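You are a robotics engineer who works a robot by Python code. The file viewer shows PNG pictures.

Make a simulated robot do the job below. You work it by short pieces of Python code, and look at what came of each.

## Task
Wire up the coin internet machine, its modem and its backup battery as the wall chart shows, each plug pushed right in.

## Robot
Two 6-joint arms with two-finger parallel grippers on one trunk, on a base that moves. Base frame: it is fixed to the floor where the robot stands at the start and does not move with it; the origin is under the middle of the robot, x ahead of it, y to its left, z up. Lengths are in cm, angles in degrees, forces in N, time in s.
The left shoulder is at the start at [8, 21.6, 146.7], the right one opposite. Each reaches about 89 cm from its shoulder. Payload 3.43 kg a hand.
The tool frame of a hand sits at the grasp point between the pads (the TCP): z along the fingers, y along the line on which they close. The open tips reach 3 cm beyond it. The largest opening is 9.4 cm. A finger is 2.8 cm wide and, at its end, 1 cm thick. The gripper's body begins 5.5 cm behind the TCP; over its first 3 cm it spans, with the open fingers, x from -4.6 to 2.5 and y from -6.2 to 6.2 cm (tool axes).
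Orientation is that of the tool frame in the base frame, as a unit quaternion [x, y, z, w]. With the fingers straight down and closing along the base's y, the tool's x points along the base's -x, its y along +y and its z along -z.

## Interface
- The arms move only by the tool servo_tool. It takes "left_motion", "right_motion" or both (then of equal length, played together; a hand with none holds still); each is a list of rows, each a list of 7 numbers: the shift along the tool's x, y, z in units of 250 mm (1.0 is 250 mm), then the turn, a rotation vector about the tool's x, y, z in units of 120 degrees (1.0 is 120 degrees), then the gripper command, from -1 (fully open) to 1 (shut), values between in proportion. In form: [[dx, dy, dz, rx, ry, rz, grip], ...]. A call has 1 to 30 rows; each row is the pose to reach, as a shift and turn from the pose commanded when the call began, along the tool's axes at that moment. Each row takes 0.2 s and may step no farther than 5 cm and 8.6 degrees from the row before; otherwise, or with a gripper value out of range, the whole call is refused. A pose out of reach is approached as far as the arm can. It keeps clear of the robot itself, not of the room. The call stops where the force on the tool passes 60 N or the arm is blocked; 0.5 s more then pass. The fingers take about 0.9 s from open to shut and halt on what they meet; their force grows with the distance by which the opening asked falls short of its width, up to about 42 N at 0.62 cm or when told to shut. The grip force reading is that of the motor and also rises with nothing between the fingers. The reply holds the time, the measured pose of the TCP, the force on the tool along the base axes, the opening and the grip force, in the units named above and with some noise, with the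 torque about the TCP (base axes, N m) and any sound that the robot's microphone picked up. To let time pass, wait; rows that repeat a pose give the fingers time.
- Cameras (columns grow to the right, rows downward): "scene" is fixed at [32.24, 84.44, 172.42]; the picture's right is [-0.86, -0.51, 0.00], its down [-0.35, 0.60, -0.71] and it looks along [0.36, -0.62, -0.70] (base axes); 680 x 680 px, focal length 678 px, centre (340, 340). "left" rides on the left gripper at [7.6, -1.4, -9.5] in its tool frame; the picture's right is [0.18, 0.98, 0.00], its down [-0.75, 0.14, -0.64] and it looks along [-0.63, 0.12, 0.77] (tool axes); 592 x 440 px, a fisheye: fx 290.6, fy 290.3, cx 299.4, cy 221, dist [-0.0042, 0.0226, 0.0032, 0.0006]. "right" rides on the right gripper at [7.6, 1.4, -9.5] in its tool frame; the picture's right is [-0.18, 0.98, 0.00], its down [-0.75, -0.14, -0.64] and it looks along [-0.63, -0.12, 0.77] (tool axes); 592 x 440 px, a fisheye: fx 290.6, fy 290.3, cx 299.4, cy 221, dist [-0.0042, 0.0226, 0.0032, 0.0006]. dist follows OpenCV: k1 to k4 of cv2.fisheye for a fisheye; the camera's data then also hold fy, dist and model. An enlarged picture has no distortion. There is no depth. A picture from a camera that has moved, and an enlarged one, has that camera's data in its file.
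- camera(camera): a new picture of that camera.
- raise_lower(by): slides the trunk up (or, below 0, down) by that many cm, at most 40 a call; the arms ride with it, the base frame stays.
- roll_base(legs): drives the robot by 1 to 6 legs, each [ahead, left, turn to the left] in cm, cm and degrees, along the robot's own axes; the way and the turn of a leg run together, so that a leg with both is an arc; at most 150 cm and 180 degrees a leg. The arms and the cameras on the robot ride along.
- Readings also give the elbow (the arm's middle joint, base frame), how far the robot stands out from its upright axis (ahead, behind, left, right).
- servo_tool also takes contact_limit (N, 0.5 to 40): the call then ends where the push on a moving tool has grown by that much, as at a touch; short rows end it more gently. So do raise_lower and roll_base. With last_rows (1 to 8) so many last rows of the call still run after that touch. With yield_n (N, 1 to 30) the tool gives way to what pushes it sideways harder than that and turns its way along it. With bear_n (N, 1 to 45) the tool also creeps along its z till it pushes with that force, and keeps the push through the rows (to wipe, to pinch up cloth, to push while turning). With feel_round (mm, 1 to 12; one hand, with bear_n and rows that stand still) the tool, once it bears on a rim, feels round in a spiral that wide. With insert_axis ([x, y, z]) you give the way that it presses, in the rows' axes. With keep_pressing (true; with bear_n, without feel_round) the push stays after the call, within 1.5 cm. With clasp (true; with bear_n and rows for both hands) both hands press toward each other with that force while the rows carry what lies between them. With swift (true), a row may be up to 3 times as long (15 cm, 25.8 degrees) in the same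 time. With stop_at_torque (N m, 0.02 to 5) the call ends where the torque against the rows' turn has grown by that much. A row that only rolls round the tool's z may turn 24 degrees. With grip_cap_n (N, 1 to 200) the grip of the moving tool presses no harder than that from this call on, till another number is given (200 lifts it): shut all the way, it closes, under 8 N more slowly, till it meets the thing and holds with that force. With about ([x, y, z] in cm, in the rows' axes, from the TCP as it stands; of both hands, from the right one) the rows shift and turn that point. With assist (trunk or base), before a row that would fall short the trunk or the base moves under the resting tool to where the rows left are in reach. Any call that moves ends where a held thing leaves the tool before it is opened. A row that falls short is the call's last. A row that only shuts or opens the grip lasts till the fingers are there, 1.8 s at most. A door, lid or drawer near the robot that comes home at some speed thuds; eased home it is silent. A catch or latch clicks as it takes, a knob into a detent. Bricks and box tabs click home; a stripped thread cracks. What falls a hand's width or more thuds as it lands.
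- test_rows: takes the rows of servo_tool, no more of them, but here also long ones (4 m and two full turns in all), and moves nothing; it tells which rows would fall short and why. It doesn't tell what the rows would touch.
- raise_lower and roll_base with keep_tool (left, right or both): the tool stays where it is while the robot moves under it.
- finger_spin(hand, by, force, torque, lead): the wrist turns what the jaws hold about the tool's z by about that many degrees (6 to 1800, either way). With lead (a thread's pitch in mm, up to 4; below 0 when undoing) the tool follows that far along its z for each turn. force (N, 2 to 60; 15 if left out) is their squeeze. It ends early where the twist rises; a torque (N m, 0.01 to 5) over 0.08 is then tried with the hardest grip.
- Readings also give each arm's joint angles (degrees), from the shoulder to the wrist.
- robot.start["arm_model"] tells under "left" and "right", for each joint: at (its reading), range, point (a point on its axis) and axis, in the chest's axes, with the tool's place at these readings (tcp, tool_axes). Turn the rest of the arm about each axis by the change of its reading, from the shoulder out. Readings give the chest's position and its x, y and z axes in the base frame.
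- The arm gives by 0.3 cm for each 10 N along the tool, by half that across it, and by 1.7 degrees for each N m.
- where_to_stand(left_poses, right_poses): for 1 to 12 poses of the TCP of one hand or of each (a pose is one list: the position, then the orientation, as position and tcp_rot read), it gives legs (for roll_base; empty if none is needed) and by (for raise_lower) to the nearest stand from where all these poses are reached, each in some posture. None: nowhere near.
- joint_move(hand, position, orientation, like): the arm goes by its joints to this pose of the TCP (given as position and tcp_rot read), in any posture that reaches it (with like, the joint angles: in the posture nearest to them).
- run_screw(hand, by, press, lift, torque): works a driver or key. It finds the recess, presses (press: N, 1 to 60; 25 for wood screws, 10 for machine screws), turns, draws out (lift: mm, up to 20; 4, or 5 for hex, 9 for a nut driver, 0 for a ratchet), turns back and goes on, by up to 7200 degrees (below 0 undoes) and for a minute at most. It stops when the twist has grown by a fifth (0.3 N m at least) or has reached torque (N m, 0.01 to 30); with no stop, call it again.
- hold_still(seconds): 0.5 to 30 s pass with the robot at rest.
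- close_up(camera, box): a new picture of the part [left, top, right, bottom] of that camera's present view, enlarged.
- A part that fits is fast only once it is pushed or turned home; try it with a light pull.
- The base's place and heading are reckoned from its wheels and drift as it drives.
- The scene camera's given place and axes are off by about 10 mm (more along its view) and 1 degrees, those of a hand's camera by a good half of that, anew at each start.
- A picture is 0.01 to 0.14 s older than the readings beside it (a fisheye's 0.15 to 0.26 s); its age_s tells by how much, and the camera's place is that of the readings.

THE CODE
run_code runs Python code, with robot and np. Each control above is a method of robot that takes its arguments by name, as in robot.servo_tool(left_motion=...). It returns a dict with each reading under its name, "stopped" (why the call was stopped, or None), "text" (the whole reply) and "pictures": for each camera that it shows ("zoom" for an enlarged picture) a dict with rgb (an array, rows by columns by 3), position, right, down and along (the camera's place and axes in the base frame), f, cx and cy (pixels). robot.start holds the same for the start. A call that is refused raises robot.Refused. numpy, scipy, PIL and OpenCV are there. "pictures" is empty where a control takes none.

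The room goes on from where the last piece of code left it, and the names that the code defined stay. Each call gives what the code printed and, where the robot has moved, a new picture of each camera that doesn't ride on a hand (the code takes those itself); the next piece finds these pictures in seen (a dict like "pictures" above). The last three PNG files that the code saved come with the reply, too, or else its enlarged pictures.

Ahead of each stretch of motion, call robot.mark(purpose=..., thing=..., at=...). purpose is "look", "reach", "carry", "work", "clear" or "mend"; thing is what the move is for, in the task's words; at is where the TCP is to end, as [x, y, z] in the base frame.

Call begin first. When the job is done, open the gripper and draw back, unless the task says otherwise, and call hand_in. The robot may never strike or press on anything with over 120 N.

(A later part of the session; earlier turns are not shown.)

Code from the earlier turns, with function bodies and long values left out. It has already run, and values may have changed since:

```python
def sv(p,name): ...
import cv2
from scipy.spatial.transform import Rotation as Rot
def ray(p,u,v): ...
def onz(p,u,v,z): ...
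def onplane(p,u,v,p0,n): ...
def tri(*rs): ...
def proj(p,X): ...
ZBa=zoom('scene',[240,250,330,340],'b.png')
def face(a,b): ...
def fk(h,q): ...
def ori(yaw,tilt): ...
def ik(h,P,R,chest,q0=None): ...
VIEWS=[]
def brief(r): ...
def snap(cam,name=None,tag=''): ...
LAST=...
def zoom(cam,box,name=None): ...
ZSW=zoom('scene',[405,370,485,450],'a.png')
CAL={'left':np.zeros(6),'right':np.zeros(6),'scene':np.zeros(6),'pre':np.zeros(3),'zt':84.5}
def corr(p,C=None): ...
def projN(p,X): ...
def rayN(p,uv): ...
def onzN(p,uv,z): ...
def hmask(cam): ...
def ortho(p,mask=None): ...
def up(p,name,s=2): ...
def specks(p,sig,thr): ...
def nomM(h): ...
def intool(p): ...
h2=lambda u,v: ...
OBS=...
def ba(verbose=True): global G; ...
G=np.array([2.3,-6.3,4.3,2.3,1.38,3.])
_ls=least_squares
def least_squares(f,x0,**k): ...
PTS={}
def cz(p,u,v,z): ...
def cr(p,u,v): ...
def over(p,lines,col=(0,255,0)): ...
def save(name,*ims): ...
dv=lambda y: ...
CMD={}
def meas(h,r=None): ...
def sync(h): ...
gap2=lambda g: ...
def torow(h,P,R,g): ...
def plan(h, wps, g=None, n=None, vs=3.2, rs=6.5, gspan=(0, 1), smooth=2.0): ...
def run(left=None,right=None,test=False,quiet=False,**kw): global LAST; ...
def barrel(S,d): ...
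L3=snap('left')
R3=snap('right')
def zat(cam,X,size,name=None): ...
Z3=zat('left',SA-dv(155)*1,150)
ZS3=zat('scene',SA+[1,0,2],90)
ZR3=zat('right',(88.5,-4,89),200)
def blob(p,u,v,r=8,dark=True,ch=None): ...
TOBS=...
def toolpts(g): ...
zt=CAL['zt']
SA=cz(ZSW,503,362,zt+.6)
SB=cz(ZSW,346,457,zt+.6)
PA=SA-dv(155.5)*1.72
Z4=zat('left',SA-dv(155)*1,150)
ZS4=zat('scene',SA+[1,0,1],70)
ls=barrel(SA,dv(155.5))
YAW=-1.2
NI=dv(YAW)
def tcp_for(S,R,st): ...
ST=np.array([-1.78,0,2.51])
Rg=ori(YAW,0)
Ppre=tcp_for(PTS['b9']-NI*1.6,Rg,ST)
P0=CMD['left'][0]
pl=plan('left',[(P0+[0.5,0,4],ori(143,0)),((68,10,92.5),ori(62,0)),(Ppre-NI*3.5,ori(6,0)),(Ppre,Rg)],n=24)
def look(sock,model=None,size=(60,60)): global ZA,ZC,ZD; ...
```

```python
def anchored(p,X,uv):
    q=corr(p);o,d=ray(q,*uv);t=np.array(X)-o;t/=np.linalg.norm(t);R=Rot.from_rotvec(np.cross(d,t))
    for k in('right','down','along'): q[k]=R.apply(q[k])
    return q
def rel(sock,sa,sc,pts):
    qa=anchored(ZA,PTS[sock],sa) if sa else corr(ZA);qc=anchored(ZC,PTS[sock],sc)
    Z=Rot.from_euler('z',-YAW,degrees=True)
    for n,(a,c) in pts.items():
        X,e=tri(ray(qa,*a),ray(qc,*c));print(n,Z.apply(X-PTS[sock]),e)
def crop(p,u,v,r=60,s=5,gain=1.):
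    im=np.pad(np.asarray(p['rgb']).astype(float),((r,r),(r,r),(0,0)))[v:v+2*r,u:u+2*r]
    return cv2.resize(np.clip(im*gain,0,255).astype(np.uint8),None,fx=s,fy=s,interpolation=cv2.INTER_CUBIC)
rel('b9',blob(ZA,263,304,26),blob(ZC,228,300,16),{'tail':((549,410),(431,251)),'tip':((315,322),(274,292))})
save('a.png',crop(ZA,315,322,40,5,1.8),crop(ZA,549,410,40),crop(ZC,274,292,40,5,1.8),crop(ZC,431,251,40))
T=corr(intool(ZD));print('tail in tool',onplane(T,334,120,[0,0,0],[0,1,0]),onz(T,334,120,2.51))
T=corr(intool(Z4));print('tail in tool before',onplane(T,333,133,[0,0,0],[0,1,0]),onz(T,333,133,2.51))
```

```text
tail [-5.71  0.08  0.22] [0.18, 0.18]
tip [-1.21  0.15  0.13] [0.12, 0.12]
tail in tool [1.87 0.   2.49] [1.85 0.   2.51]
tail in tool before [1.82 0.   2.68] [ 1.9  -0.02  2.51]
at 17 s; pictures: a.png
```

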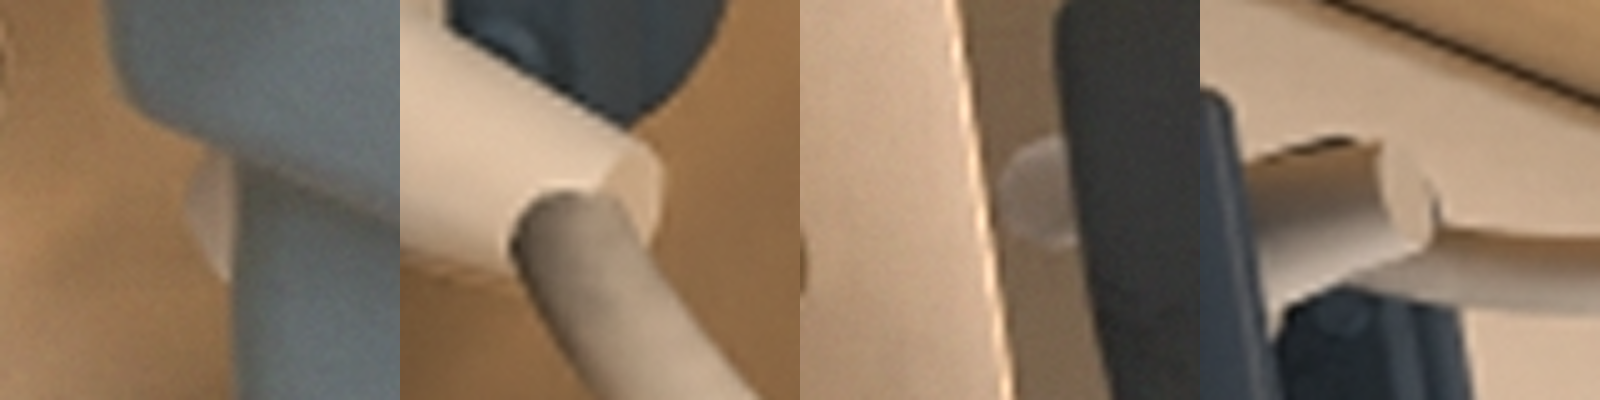

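```python
q=corr(ZC)
for n,uv in {'b12':(8,238),'b5':(126,271),'b9':(228,300),'mLAN':(481,372),'mPH':(544,390)}.items(): print(n,projN(q,PTS[n]),uv)
print({k:v for k,v in ZC.items() if k not in('rgb','rd')})
print(blob(ZC,228,300,16),blob(ZA,263,304,26))
ZR4=zat('right',(88.5,-4,89),200);ZR5=zat('right',PTS['b9'],110);Rn=snap('right')
P,R=meas('left');S=P+R.apply(ST)
crs=lambda n:[[PTS[n]+[0,-.5,0],PTS[n]+[0,.5,0]],[PTS[n]+[0,0,-.5],PTS[n]+[0,0,.5]]]
ls=barrel(S,NI)+sum([crs(n) for n in('cWAN','c12','b12','b5','b9','mLAN','mPH')],[])
save('a.png',over(ZR4,ls),over(ZR5,ls),over(ZC,ls))
for z in (ZR4,ZR5): print({k:v for k,v in z.items() if k in('f','cx','cy','position')},np.round(z['along'],4).tolist())
```

```text
b12 [ 19.25 240.13] (8, 238)
b5 [136.65 272.8 ] (126, 271)
b9 [238.91 301.02] (228, 300)
mLAN [488.65 369.46] (481, 372)
mPH [554.02 387.89] (544, 390)
{'position': array([ 58.84, -40.03, 103.71]), 'right': array([-0.77,  0.63,  0.09]), 'down': array([0.29, 0.22, 0.93]), 'along': array([ 0.56,  0.75, -0.35]), 'f': 2208.4, 'cx': -37.7, 'cy': 75.3, 'age_s': 0.228, 'cam': 'right', '_M': array([[-0.77,  0.29,  0.56],
       [ 0.63,  0.22,  0.75],
       [ 0.09,  0.93, -0.35]])}
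(np.float64(228.02178154320643), np.float64(300.63397973542067)) (np.float64(262.9415315039116), np.float64(304.1524114429457))
{'position': array([ 58.84, -40.03, 103.71]), 'f': 777.2, 'cx': 319.6, 'cy': 238.3} [0.564, 0.7457, -0.3548]
{'position': array([ 58.84, -40.03, 103.71]), 'f': 1475.6, 'cx': 101.7, 'cy': 137.0} [0.564, 0.7457, -0.3548]
at 17 s; pictures: a.png
```

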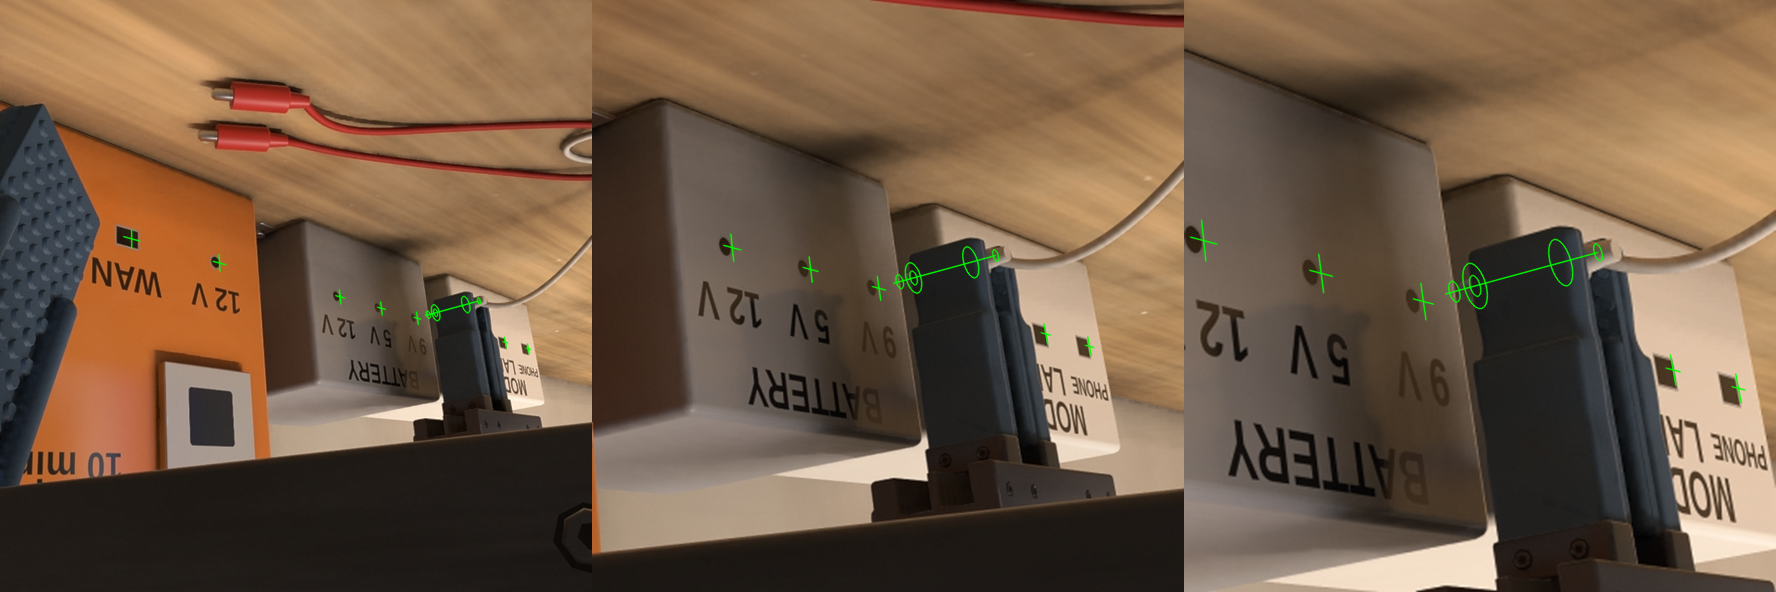

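```python
LAST=robot.hold_still(seconds=0.5);brief(LAST)
look('b9');print(ZA['age_s'],ZC['age_s'])
ZR4=zat('right',(88.5,-4,89),200);R4=VIEWS[-1];L5=VIEWS[-2]
save('c.png',L5['rgb'],ZR4['rgb'])
```

```text
t 17.0 stopped None
  left [85.02, 9.24, 91.61] ypr [-0.92 -0.23  0.12] F [0.0, 0.4, -0.5] T [-0.01, -0.05, 0.01] gap 1.1 42.1 [-2.5, 37.9, 0.0, 56.6, -0.1, -94.4, 1.8]
  right [65.99, -31.05, 99.27] ypr [ 60.2  -29.81   0.13] F [0.0, 0.8, 0.2] T [0.03, -0.05, 0.04] gap 9.37 0.0 [14.5, 2.2, 0.0, 119.2, 30.7, -110.0, -61.2]
  chest [19.92, -9.56, 139.64] [19.59, -9.87, -0.0]
shoulder by arm [86.81  9.22 89.11] rel [-1.67 -0.07 -0.02]
0.127 0.207
at 17 s; pictures: scene, a.png, b.png, c.png
```

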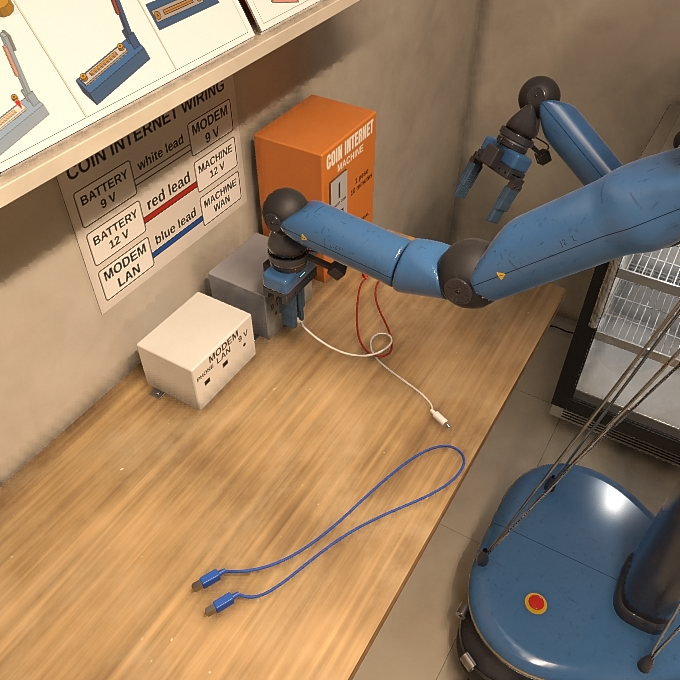

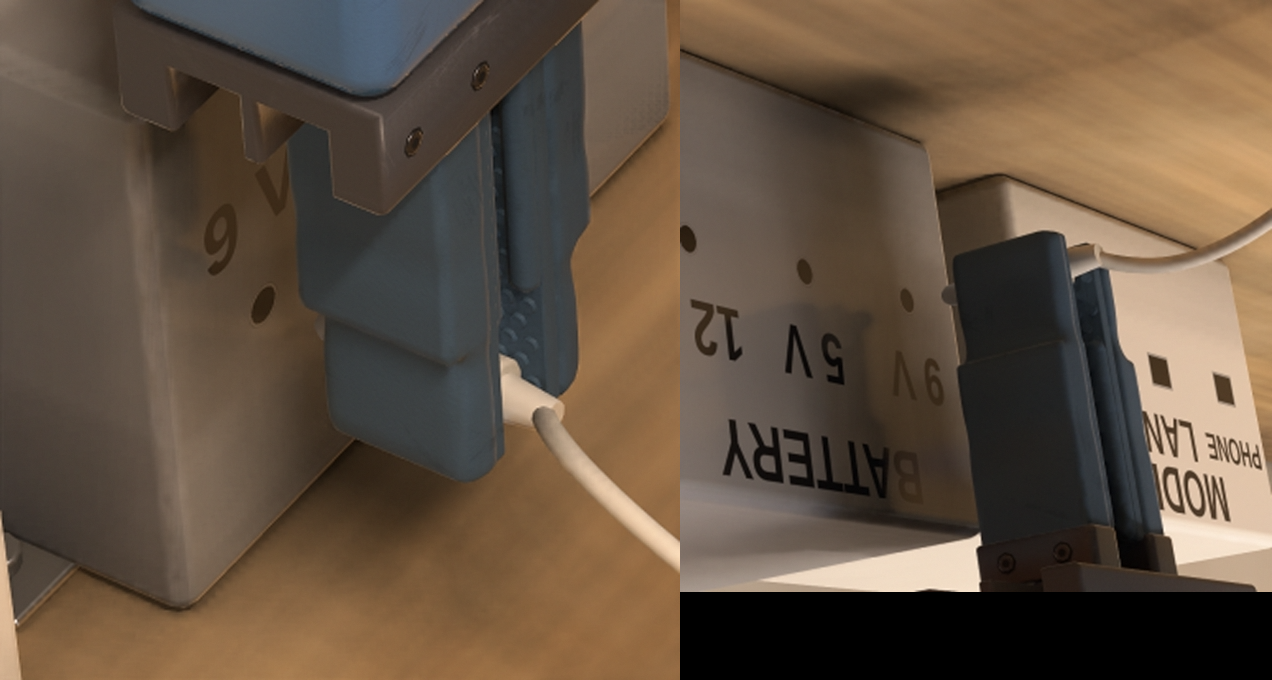

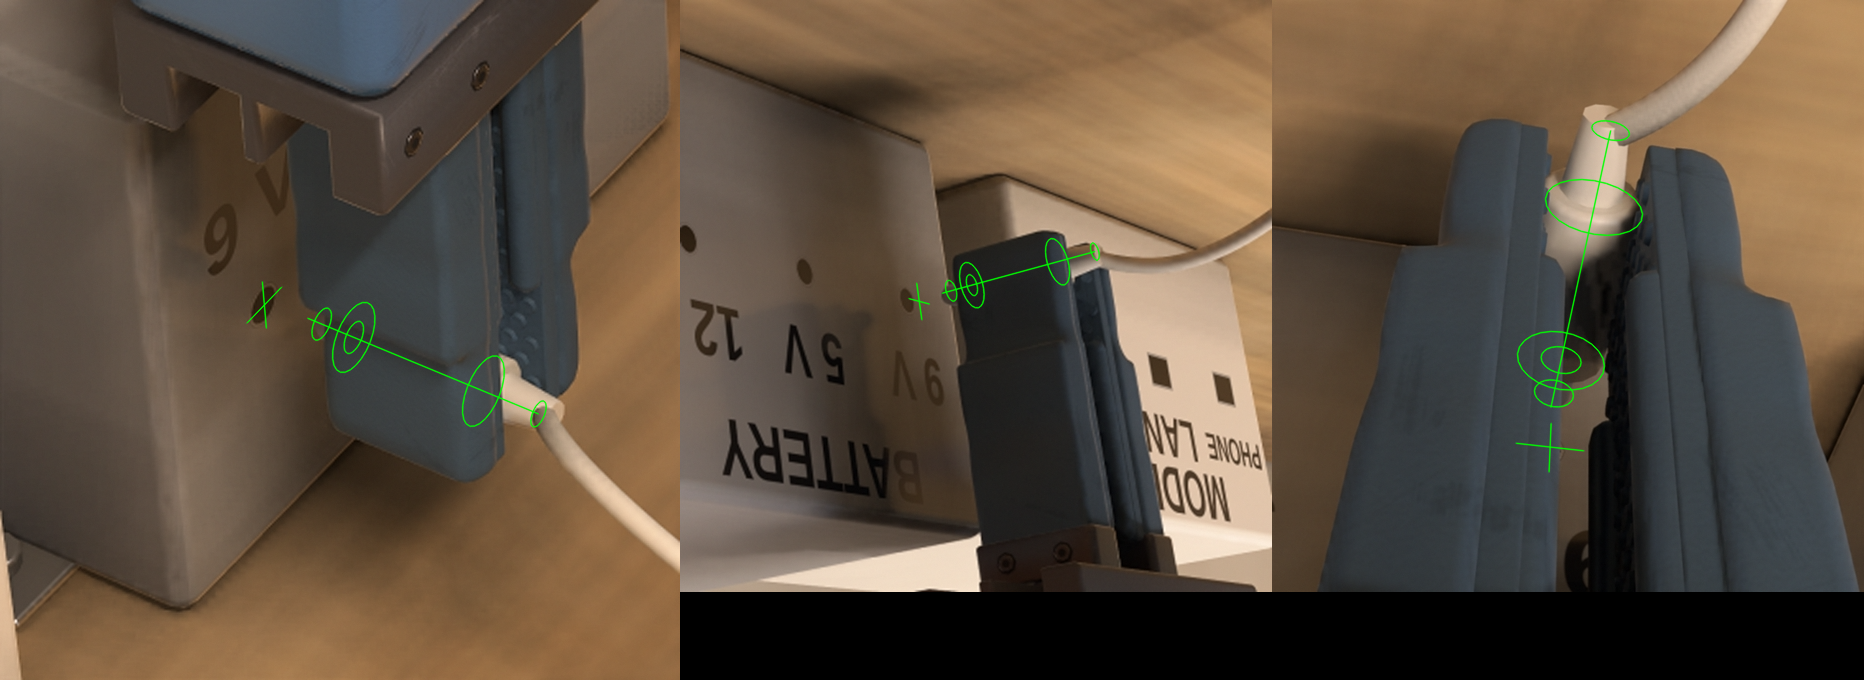

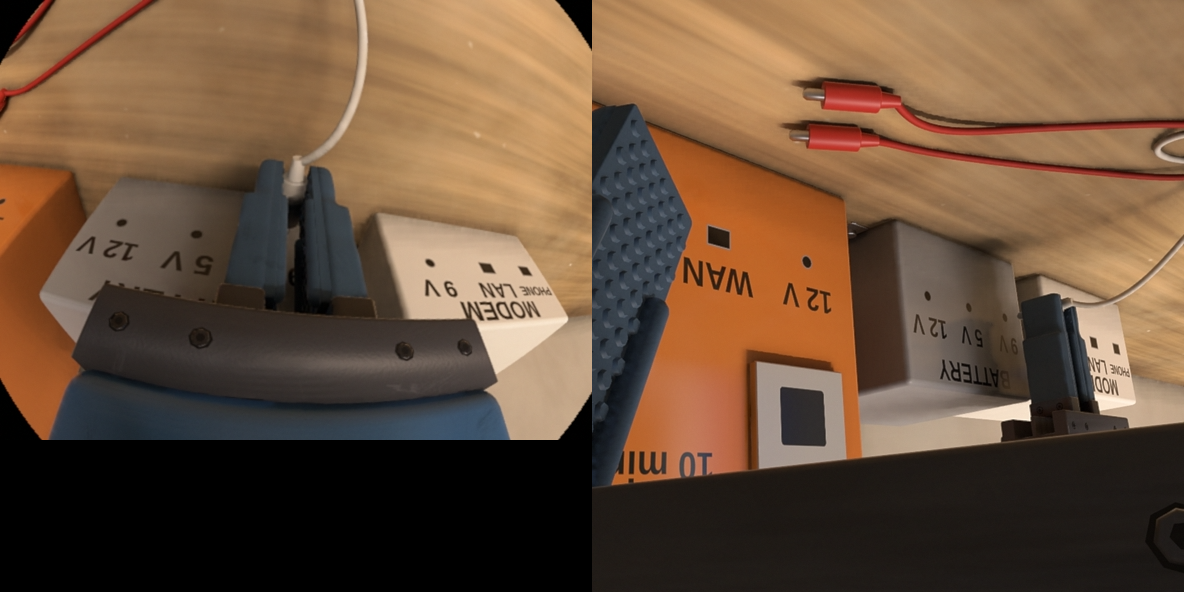

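```python
OFF={}
def vkey(p):
    if p['cam']=='scene' or p.get('tool'): return None
    return (p['cam'],p['rd']['t'] if 'rd' in p else 0.)
_intool=intool
def intool(p):
    q=_intool(p);q['tool']=True;return q
for p,h,k,uv in TOBS:
    if h is None: p['tool']=True
def corr(p,C=None,O=None):
    C=C or CAL;O=OFF if O is None else O;c=C[p['cam']]
    if '_M' not in p:
        M=np.array([p['right'],p['down'],p['along']],float).T;U,_,Vt=np.linalg.svd(M);p['_M']=U@Vt
    M=p['_M'];o=np.array(p['position'],float)+M@c[3:];M=M@cv2.Rodrigues(np.radians(c[:3]))[0]
    k=vkey(p)
    if k in O: o=o+O[k][3:];M=cv2.Rodrigues(np.radians(O[k][:3]))[0]@M
    q=dict(p);q.update(position=o,right=M[:,0],down=M[:,1],along=M[:,2]);return q
SIG={0.:[.1,.1,.3,.4,.4,.06],2.5:[.15,.15,.15,.3,.3,.1],3.9:[.1,.1,.1,.1,.1,.4],8.8:[.5,.5,1,.3,.3,.3]}
for n,(u,v,r) in {'b12':(122,222,7),'b5':(197,234,8),'m9':(430,263,7),'mLAN':(488,268,10),'mPH':(526,271,9)}.items(): OBS[n].append((L5,*blob(L5,u,v,r)))
OBS['t5'].append((L5,*blob(L5,474,132,5,False,2)))
for n,(u,v,r) in {'cWAN':(127,238,17),'c12':(215,262,10),'b12':(335,296,8),'b5':(377,308,8),'b9':(413,317,6),'mLAN':(502,343,7),'mPH':(524,349,7)}.items(): OBS[n].append((ZR4,*blob(ZR4,u,v,r)))
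OBS['t8'].append((R4,*blob(R4,341,118,4,False,2)));OBS['t9'].append((R4,*blob(R4,225,109,4,False,2)))
TOBS+=[(ZA,'left','s',[None,None,(480,76),(414,142)]),(ZA,'left','k',[(558,410)]),(ZC,'left','k',[(418,254)]),(intool(ZD),None,'k',[(334,120)])]
_tp=toolpts
def toolpts(g):
    d=_tp(g[:6]);d['k']=[(g[6],0,g[7])];return d
G=np.r_[G[:6],1.87,2.5]
def ba(verbose=True):
    global G
    names=list(OBS);keys=sorted({vkey(p) for n in names for p,u,v in OBS[n]}-{None})
    for n in names:
        if n not in PTS: PTS[n]=tri(*[ray(corr(p),u,v) for p,u,v in OBS[n]])[0]
    a=19+len(G);b=a+6*len(keys)
    def unpack(x): return {'left':x[:6],'right':x[6:12],'scene':x[12:18],'zt':x[18]},x[19:a],dict(zip(keys,x[a:b].reshape(-1,6))),x[b:].reshape(-1,3)
    def f(x,rep=False):
        C,g,O,X=unpack(x);cache={};res=[]
        def e(p,Xi,uv,base):
            if id(p) not in cache: cache[id(p)]=corr(p,C,O)
            q=cache[id(p)];dist=np.linalg.norm(Xi-q['position']);sg=np.hypot(0.4 if p.get('model') else (1.2 if p['f']>1000 else .6),base*p['f']/dist)
            return (projN(q,Xi)-uv-.5)/sg
        for n,Xi in zip(names,X):
            r=[e(p,Xi,np.array([u,v]),0.02) for p,u,v in OBS[n]];res+=r
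            if n[0]=='t': res.append([(Xi[2]-C['zt'])/.01])
            if rep: print(n,Xi,np.round([np.linalg.norm(a) for a in r],1))
        tp=toolpts(g)
        for p,h,k,uvs in TOBS:
            r=[]
            for Xi,uv in zip(tp[k],uvs):
                if uv is None: continue
                Xi=np.array(Xi)
                if h:
                    if '_R' not in p: p['_R']=Rot.from_quat(p['rd'][h+'_tcp_rot']).as_matrix()
                    Xi=np.array(p['rd'][h+'_position'])+p['_R']@Xi
                r.append(e(p,Xi,np.array(uv),(0.15 if p['rd']['t']<10 else .06) if h else 0.005))
            res+=r
            if rep: print(p['cam'],h,k,np.round([np.linalg.norm(a) for a in r],1))
        res+=[x[:12]/.6,x[12:15],x[15:18]/1.5,[(g[4]-1.38)/.05,(g[5]-3)/.03]]+[O[k]/np.array(SIG.get(k[1],[.07]*3+[.05]*3)) for k in keys]
        return np.concatenate(res)
    x0=np.r_[CAL['left'],CAL['right'],CAL['scene'],CAL['zt'],G,np.concatenate([OFF.get(k,np.zeros(6)) for k in keys]),np.concatenate([PTS[n] for n in names])]
    s=_ls(f,x0,x_scale='jac',max_nfev=8)
    C,G,O,X=unpack(s.x);CAL.update(C);OFF.update(O)
    for n,Xi in zip(names,X): PTS[n]=Xi
    if verbose: f(s.x,True);print(OFF)
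    print(CAL,G)
ba()
def look_rel():
    pass
rel('b9',blob(ZA,263,304,26),blob(ZC,227,300,16),{'tail':((558,410),(418,254)),'tipc':((331,325),(273,294))})
P,R=meas('left');print(P+R.apply(ST)-PTS['b9'])
```

```text
t1 [58.62 24.   83.88] [0.4 0.2 0.2 0.2]
t2 [62.82 37.35 83.88] [0.5 0.4 0.4 1.3]
t3 [66.69 35.65 83.88] [0.3 0.4 0.5 0.9]
t4 [75.99 18.29 83.88] [0.4 0.2 0.3]
t5 [81.43 21.36 83.88] [0.5 0.4 0.2 0.1]
t6 [81.47 24.16 83.88] [0.5 0.5 0.1]
t7 [ 49.58 -19.62  83.88] [0.2 0.4 0.3]
t8 [ 69.1  -18.06  83.88] [0.3 0.3 0.1 0.2 0.6]
t9 [ 76.24 -27.72  83.88] [0.6 1.  0.4 0.4]
t10 [57.45 -2.46 83.88] [0.3 0.1 0.3]
m9 [88.97 18.86 88.88] [0.2 0.4 0.7 0.1 0.4]
mLAN [89.09 24.24 88.87] [0.1 0.3 0.4 0.2 0.  0.1]
mPH [89.18 29.05 88.87] [0.3 0.6 0.6 0.2 0.2 0.4]
b9 [88.76  9.18 88.89] [0.1 0.1 0.1 0.1]
c12 [ 88.32 -11.36  88.91] [0.2 0.2 0.2 0.2]
cWAN [ 88.2  -17.36  88.92] [0.5 0.2 0.2 0.3 0.2]
cAE [ 88.03 -23.29  88.95] [0.2 0.2 0.1]
wA [50.06 10.79 84.53] [0.6 0.4 0.6]
wB [51.76 14.56 84.54] [0.3 0.3 0.1]
b12 [88.56 -0.38 88.9 ] [0.  0.3 0.2 0.1]
b5 [88.66  4.4  88.9 ] [0.1 0.4 0.2 0.1]
kA [53.87  9.04 84.48] [0.1 0.1]
kB [55.62 12.78 84.5 ] [0.7 1. ]
left None s [1.  0.2 0.3 1. ]
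right None s [0.8 0.1 0.9 0.2]
left None p [0.3 1.5 1.2 1.8]
right None p [0.5 1.1 1.3 0.8]
scene left s [0.3 0.3 0.3 0.3]
scene left p [0.2 0.3]
left None p32 [1.5 1.4]
scene left p32 [0.5]
scene left s2 [0.3 0.3]
scene left s [0.7 0.4]
scene left k [1.7]
right left k [0.8]
left None k [0.7]
{('left', 0.0): array([ 0.07, -0.01, -0.13,  0.33, -0.06,  0.02]), ('left', 2.5): array([ 0.03,  0.07, -0.03,  0.21, -0.09, -0.05]), ('left', 3.9): array([-0.01, -0.01,  0.03, -0.  ,  0.03,  0.02]), ('left', 8.8): array([ 0.02, -0.23, -0.02,  0.  ,  0.01,  0.06]), ('left', 17.0): array([ 0.02, -0.02,  0.03,  0.  ,  0.04,  0.05]), ('right', 0.0): array([ 0.01, -0.01, -0.03,  0.26,  0.08,  0.01]), ('right', 2.5): array([ 0.07,  0.11, -0.1 ,  0.37,  0.13, -0.11]), ('right', 3.9): array([ 0.04,  0.  ,  0.  , -0.02,  0.12, -0.04]), ('right', 8.8): array([ 0.04,  0.03, -0.42, -0.06, -0.01, -0.07]), ('right', 17.0): array([ 0.01, -0.  ,  0.02, -0.01, -0.04, -0.01])}
{'left': array([-0.08,  0.39,  0.43,  0.23, -0.51,  0.47]), 'right': array([-0.02, -0.54,  0.15,  0.01, -0.1 ,  0.72]), 'scene': array([0.49, 0.25, 0.56, 0.52, 0.23, 0.68]), 'pre': array([ 0.16,  0.07, -0.15]), 'zt': np.float64(83.87778845435682)} [ 2.43 -6.35  3.95  2.16  1.39  2.99  1.88  2.5 ]
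tail [-5.66 -0.14  0.21] [0.01, 0.01]
tipc [-1.38  0.02  0.18] [0.01, 0.01]
[-1.95  0.03  0.21]
at 17 s; pictures: none, as the robot has not moved
```

```python
def shoulder(sock):
    P,R=meas('left');return Rot.from_euler('z',-YAW,degrees=True).apply(P+R.apply(ST)-PTS[sock])
def insert(sock,dy,dz,Lp=0.9,overs=0.2,lim=20,step=0.16):
    x=shoulder(sock)[0];P0,R0=CMD['left'];side=np.cross([0,0,1],NI);c=side*dy+np.array([0,0,dz])
    xs=list(np.linspace(x,-Lp-0.1,4)[1:]);n=int(np.ceil((overs+Lp+.1)/step));xs+=list(np.linspace(-Lp-.1,overs,n+1)[1:])
    pl=[(P0+NI*(xi-x)+c*min(1,(i+1)/2),R0,1.0) for i,xi in enumerate(xs)]
    return pl
pl=insert('b9',0.02,-0.2)
robot.mark(purpose='work',thing='white lead plug into battery 9 V',at=pl[-1][0].tolist())
run(pl,contact_limit=20);print(shoulder('b9'))
look('b9')
```

```text
err left [-0.52 -0.11 -0.02] [0.01 0.69 0.17]
t 19.5 stopped None
  left [86.73, 9.23, 91.41] ypr [-1.03  0.69 -0.01] F [-11.4, -1.5, 2.2] T [-0.02, 0.2, -0.05] gap 1.1 42.0 [-2.4, 43.2, 0.0, 46.3, 0.0, -90.2, 1.6]
  right [65.66, -31.12, 99.23] ypr [ 60.12 -29.77   0.05] F [-0.4, 0.1, 0.5] T [-0.01, -0.04, -0.01] gap 9.37 0.0 [14.5, 2.2, 0.0, 119.2, 30.7, -110.0, -61.3]
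  chest [19.7, -9.68, 139.66] [19.57, -9.87, -0.0]
  >> ["left joints allow a turn about the tool's z of: [170.0, -170.0]"]
[-0.28  0.01 -0.01]
shoulder by arm [88.48  9.2  88.88] rel [-0.28  0.01 -0.01]
at 20 s; pictures: scene, a.png, b.png
```

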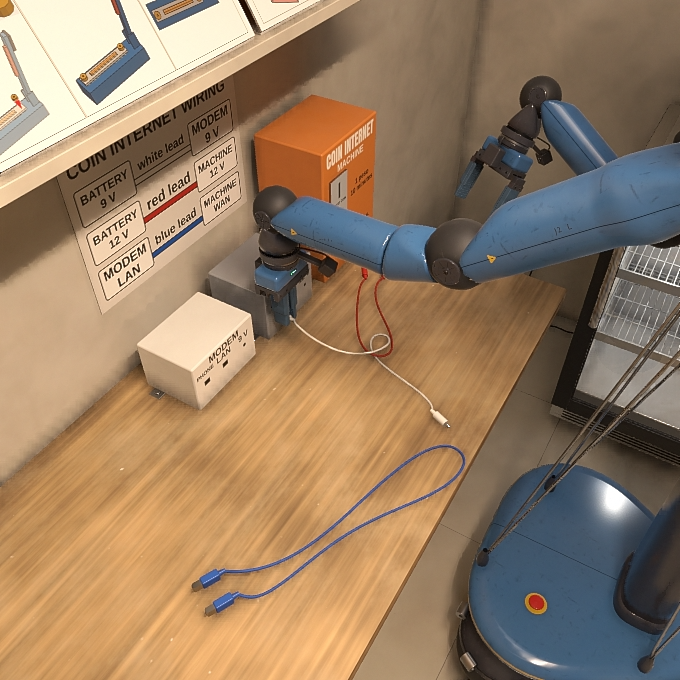

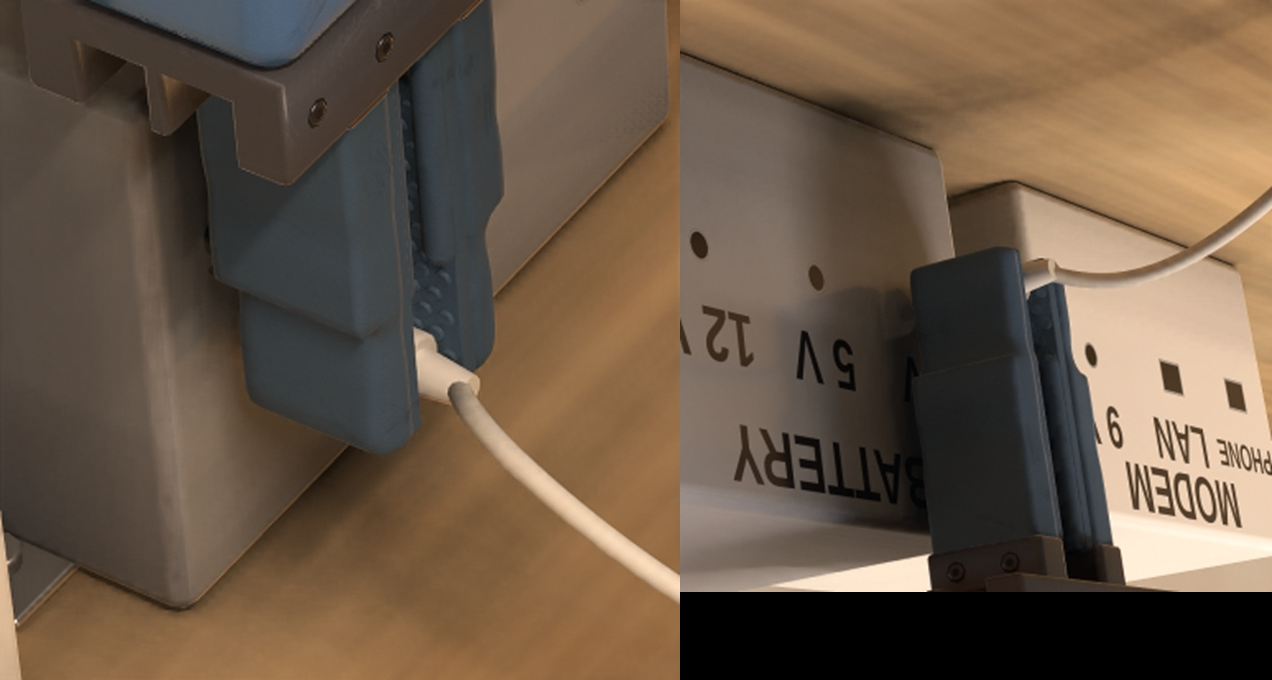

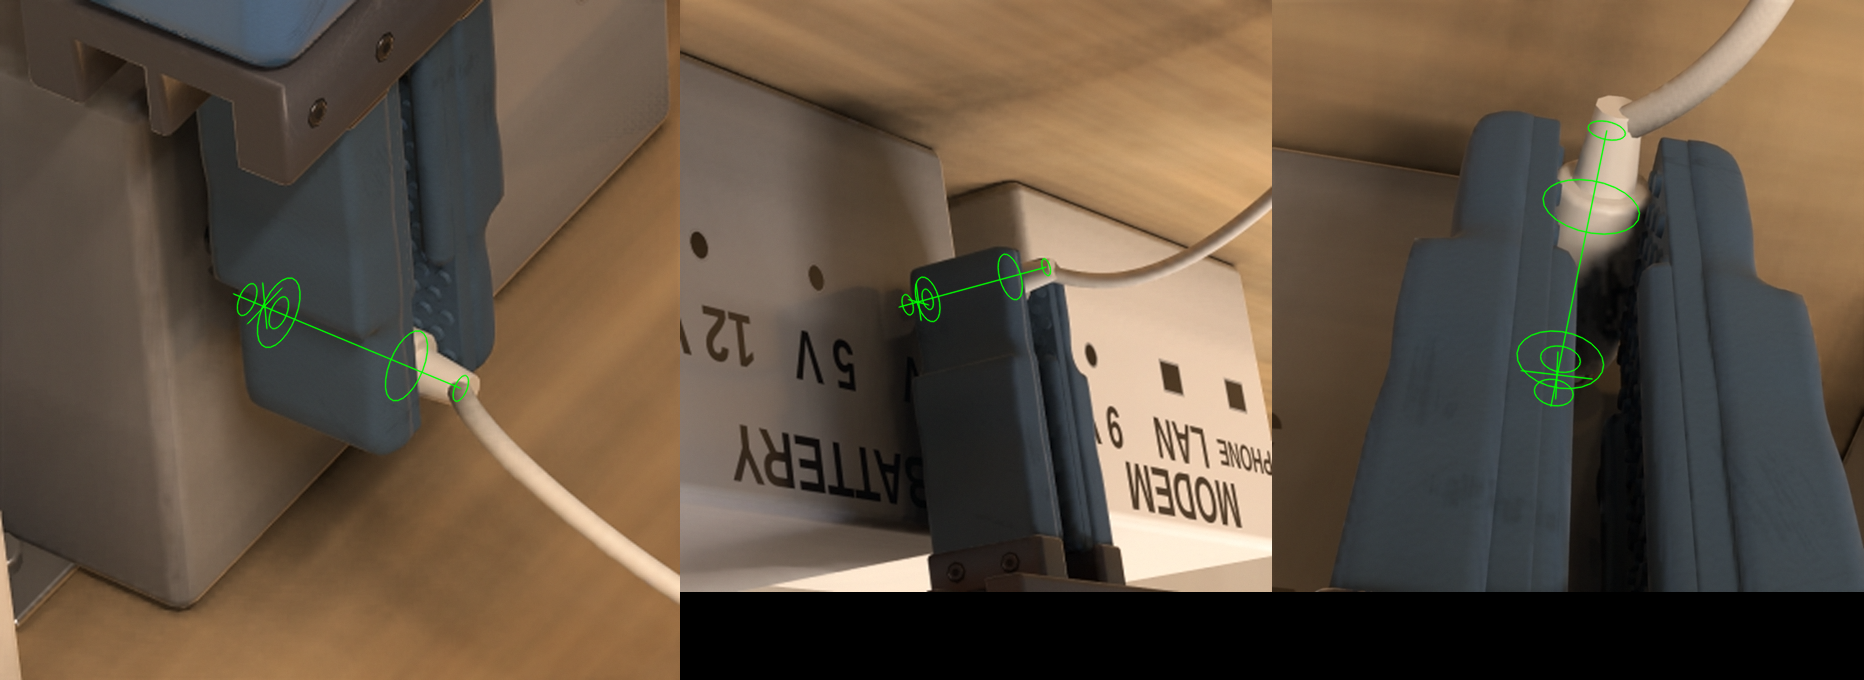

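```python
P0,R0=CMD['left']
run([(P0+NI*s,R0,1.0) for s in (.15,.3,.45,.6)],contact_limit=15);print(shoulder('b9'))
look('b9')
```

```text
err left [-0.7  -0.09 -0.03] [0.01 0.92 0.17]
t 20.5 stopped None
  left [87.15, 9.23, 91.4] ypr [-1.03  0.92 -0.01] F [-13.2, -1.4, 0.3] T [-0.04, 0.29, -0.03] gap 1.1 41.6 [-2.4, 44.9, 0.0, 43.0, -0.1, -88.9, 1.6]
  right [65.64, -31.12, 99.26] ypr [ 60.12 -29.77   0.05] F [0.0, 0.5, -0.2] T [-0.02, 0.03, 0.01] gap 9.37 0.1 [14.5, 2.2, 0.0, 119.2, 30.7, -110.0, -61.3]
  chest [19.66, -9.67, 139.66] [19.58, -9.86, -0.0]
  >> ["left joints allow a turn about the tool's z of: [170.0, -170.0]", 'heard: snap']
[ 0.13  0.02 -0.03]
shoulder by arm [88.89  9.2  88.86] rel [ 0.13  0.01 -0.03]
at 21 s; pictures: scene, a.png, b.png
```

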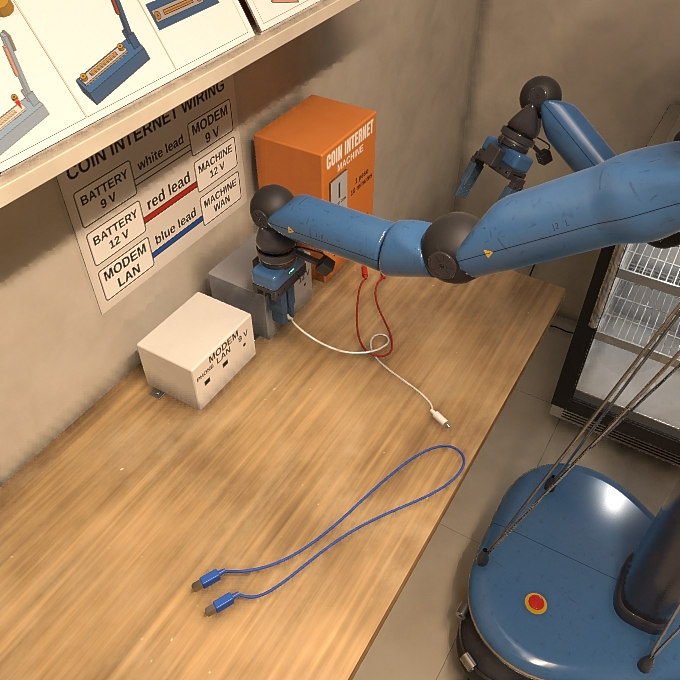

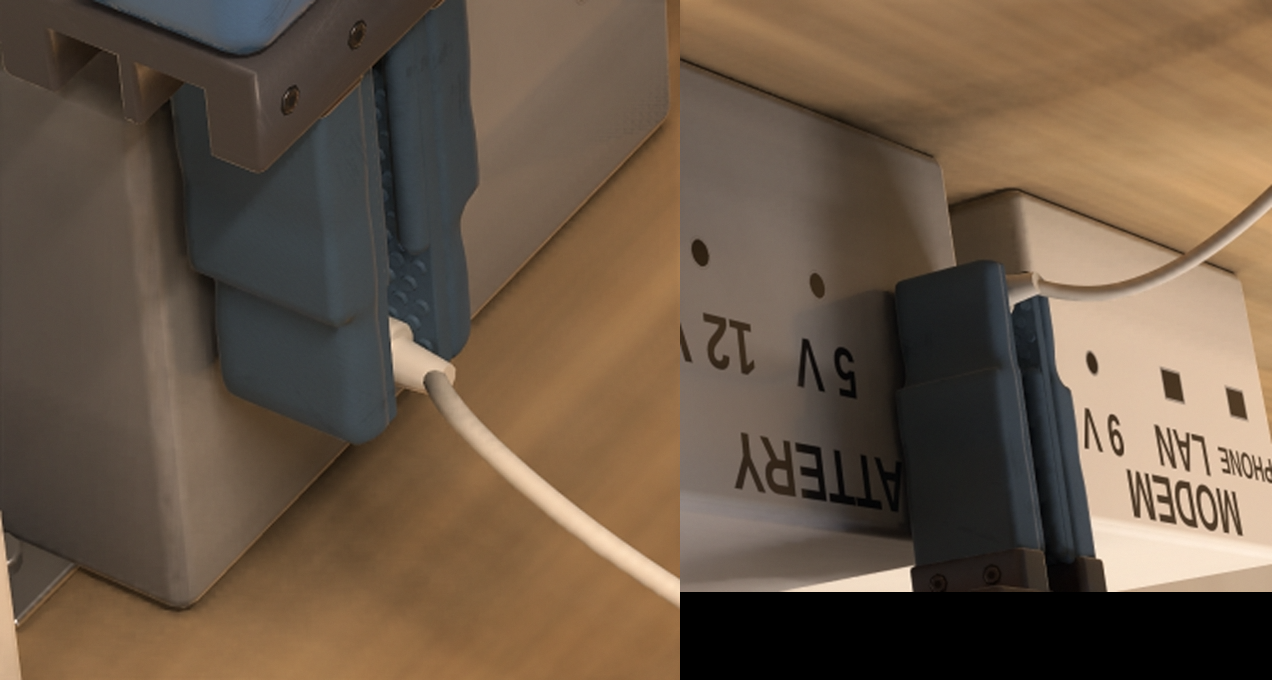

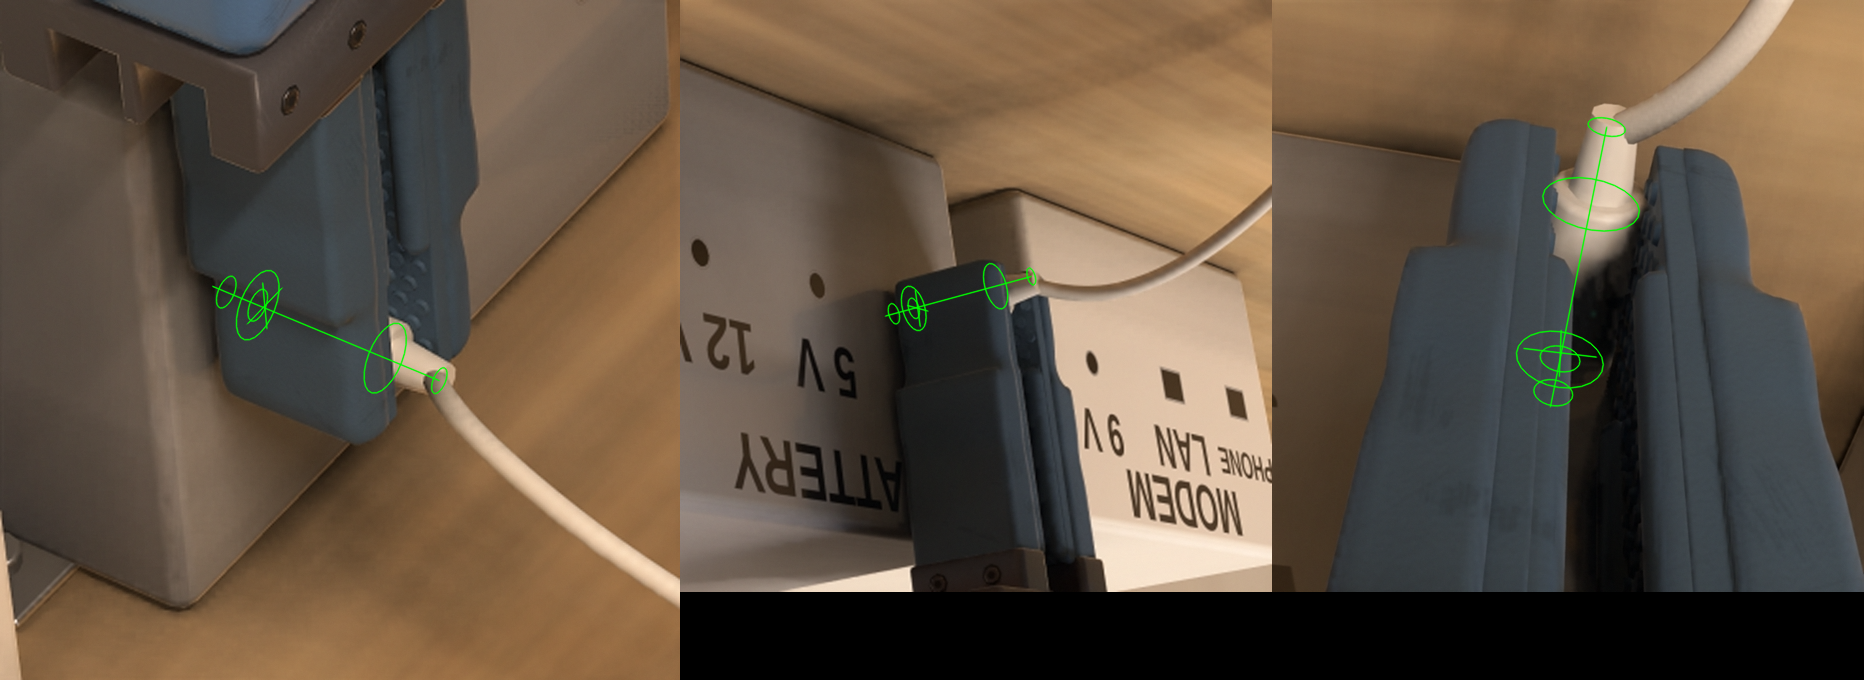

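```python
P0,R0=CMD['left']
run([(P0+NI*s,R0,1.0) for s in (.15,.3)],contact_limit=10);print(shoulder('b9'))
e=(CMD['left'][0]-meas('left')[0])@NI;print(e)
if abs(shoulder('b9')[0]-0.13)<0.12:
    P0,R0=CMD['left']
    run([(P0-NI*s,R0,1.0) for s in (e*.5,e-.05,e+.15,e+.15)]);print(shoulder('b9'))
ZSB=zat('scene',SB,80,'a.png');zoom('scene',[320,250,440,400],'b.png');
```

```text
err left [-0.99 -0.08 -0.02] [0.13 1.14 0.28]
t 21.3 stopped None
  left [87.16, 9.24, 91.41] ypr [-0.92  1.15  0.11] F [-19.1, -1.2, 3.6] T [-0.05, 0.36, -0.05] gap 1.1 41.9 [-2.3, 45.8, 0.0, 41.2, 0.0, -88.3, 1.5]
  right [65.44, -31.17, 99.24] ypr [ 60.25 -29.85  -0.04] F [0.0, 0.1, -0.5] T [0.01, 0.02, 0.0] gap 9.37 0.0 [14.5, 2.2, 0.0, 119.2, 30.7, -110.0, -61.3]
  chest [19.36, -9.69, 139.66] [19.57, -9.87, -0.0]
  >> ["left joints allow a turn about the tool's z of: [170.0, -170.0]"]
[ 0.13  0.04 -0.03]
0.9905433172954494
  err left [ 0.1  -0.1  -0.05] [ 0.11 -0.    0.17]
t 22.2 stopped None
  left [87.11, 9.24, 91.38] ypr [-1.03  0.    0.11] F [0.7, -1.4, -2.7] T [-0.06, 0.09, -0.04] gap 1.1 41.5 [-2.3, 43.1, 0.0, 46.8, 0.0, -89.9, 1.5]
  right [65.95, -31.08, 99.1] ypr [ 60.22 -29.66   0.09] F [-1.0, 0.3, 0.9] T [0.01, -0.02, 0.0] gap 9.37 0.0 [14.5, 2.2, 0.0, 119.2, 30.7, -110.0, -61.3]
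  chest [19.98, -9.71, 139.63] [19.9, -9.44, -0.2]
  >> ["left joints allow a turn about the tool's z of: [170.0, -170.0]"]
[ 0.13  0.03 -0.02]
at 22 s; pictures: scene, a.png, b.png
```

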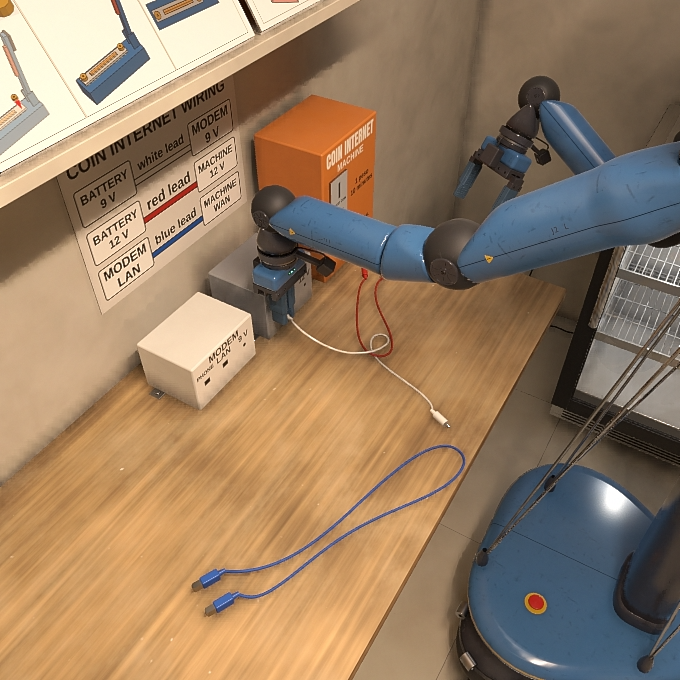

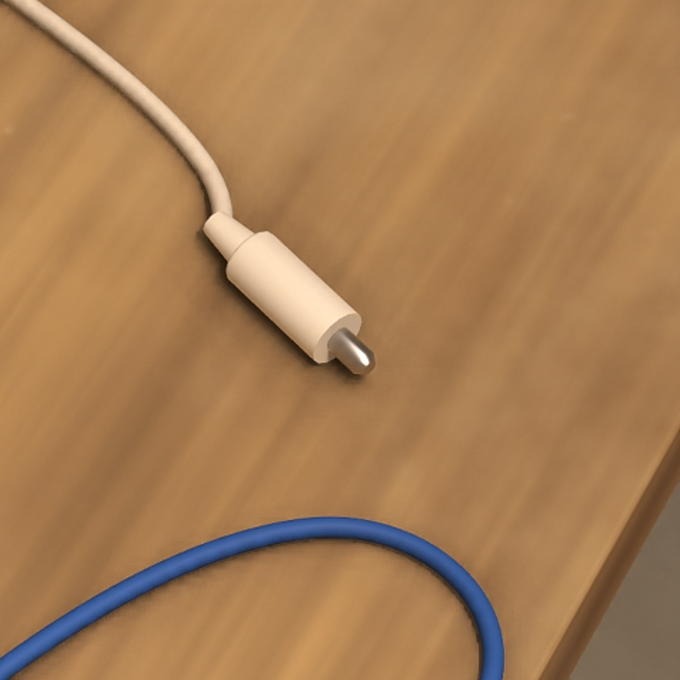

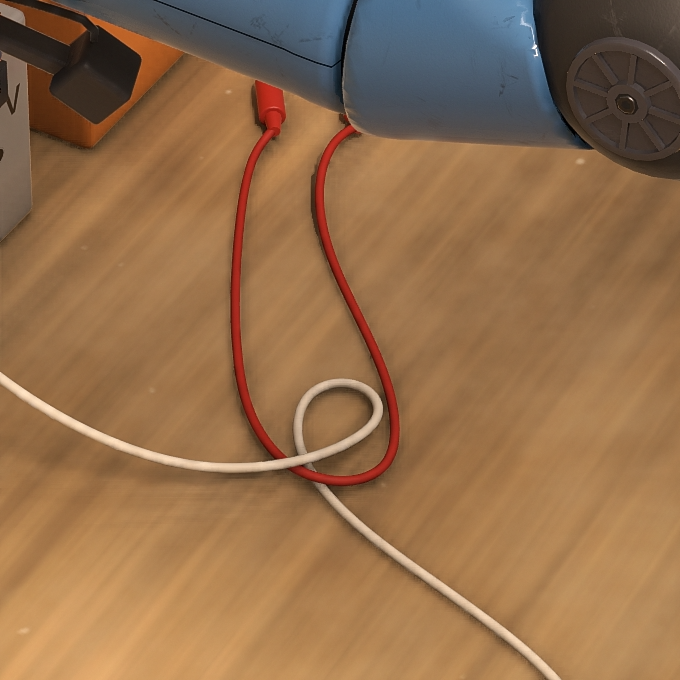

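```python
P0,R0=CMD['left']
run([(P0-NI*s,R0,1.0) for s in (.15,.15)]);print(shoulder('b9'))
zt=CAL['zt']
X=np.array([cz(ZSB,u,v,zt+.6) for u,v in [(338,339),(214,221)]]);d=X[0]-X[1];yB=np.degrees(np.arctan2(d[1],d[0]));SB=X[0];print(SB,yB)
PB=SB-dv(yB)*1.78;PB[2]=87.03
if shoulder('b9')[0]>0.03:
    P0,R0=CMD['left']
    robot.mark(purpose='clear',thing='white lead plug in battery 9 V',at=(P0+[-1,0,3.5]).tolist())
    run([(P0+NI*.2,R0,1.0),(P0+NI*.2,R0,gap2(3.2))],quiet=True);print('gap',LAST['left_finger_gap'])
    robot.mark(purpose='reach',thing='white lead, second plug',at=PB.tolist())
    pl=plan('left',[(P0+[-0.8,0,4],R0),((80,11,95.5),ori(18,0)),((58,13.5,93),ori(yB-18,0)),(PB+[0,0,4],ori(yB,0)),(PB,ori(yB,0))],n=26)
    run(pl+[pl[-1]])
    snap('left');snap('right')
    Z4=zat('left',SB-dv(155)*1,150);ZS4=zat('scene',SB+[1,0,1],70);ls=barrel(SB,dv(yB))
    save('a.png',over(Z4,ls),over(ZS4,ls))
    save('b.png',zat('scene',PTS['b9']-NI*1.5,50)['rgb'],zat('right',PTS['b9']-NI*1.5,50)['rgb'])
```

```text
err left [ 0.24 -0.09 -0.06] [0.   0.   0.05]
t 22.8 stopped None
  left [87.1, 9.25, 91.37] ypr [-1.15  0.    0.  ] F [4.9, -3.4, -2.2] T [-0.09, -0.08, -0.07] gap 1.1 42.2 [-2.3, 42.7, 0.0, 47.6, 0.0, -90.1, 1.5]
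  right [66.0, -31.04, 99.07] ypr [ 60.19 -29.71   0.2 ] F [0.0, 0.0, 0.4] T [-0.01, -0.03, 0.01] gap 9.37 0.1 [14.5, 2.2, 0.0, 119.2, 30.7, -110.0, -61.3]
  chest [20.05, -9.66, 139.7] [19.86, -9.44, -0.2]
  >> ["left joints allow a turn about the tool's z of: [170.0, -170.0]"]
[ 0.12  0.03 -0.03]
[52.33 14.25 84.48] 155.21673750582582
  >> ["left joints allow a turn about the tool's z of: [170.0, -170.0]"]
gap 3.19
  err left [-0.03 -0.1  -0.05] [-0.   -0.   -0.04]
t 29.4 stopped None
  left [53.91, 13.41, 86.98] ypr [155.18   0.     0.  ] F [0.2, 0.1, -0.5] T [0.02, -0.03, -0.01] gap 3.19 0.0 [3.7, -14.9, 0.0, 118.5, 0.0, -103.5, 151.8]
  right [65.92, -31.0, 99.08] ypr [ 60.17 -29.62   0.26] F [0.2, -0.4, -1.4] T [0.01, -0.01, 0.02] gap 9.37 0.1 [14.5, 2.2, 0.0, 119.2, 30.7, -110.0, -61.3]
  chest [20.01, -9.63, 139.68] [20.1, -9.58, -0.2]
  >> ["left joints allow a turn about the tool's z of: [320.0, -20.0]"]
at 29 s; pictures: scene, a.png, b.png
```

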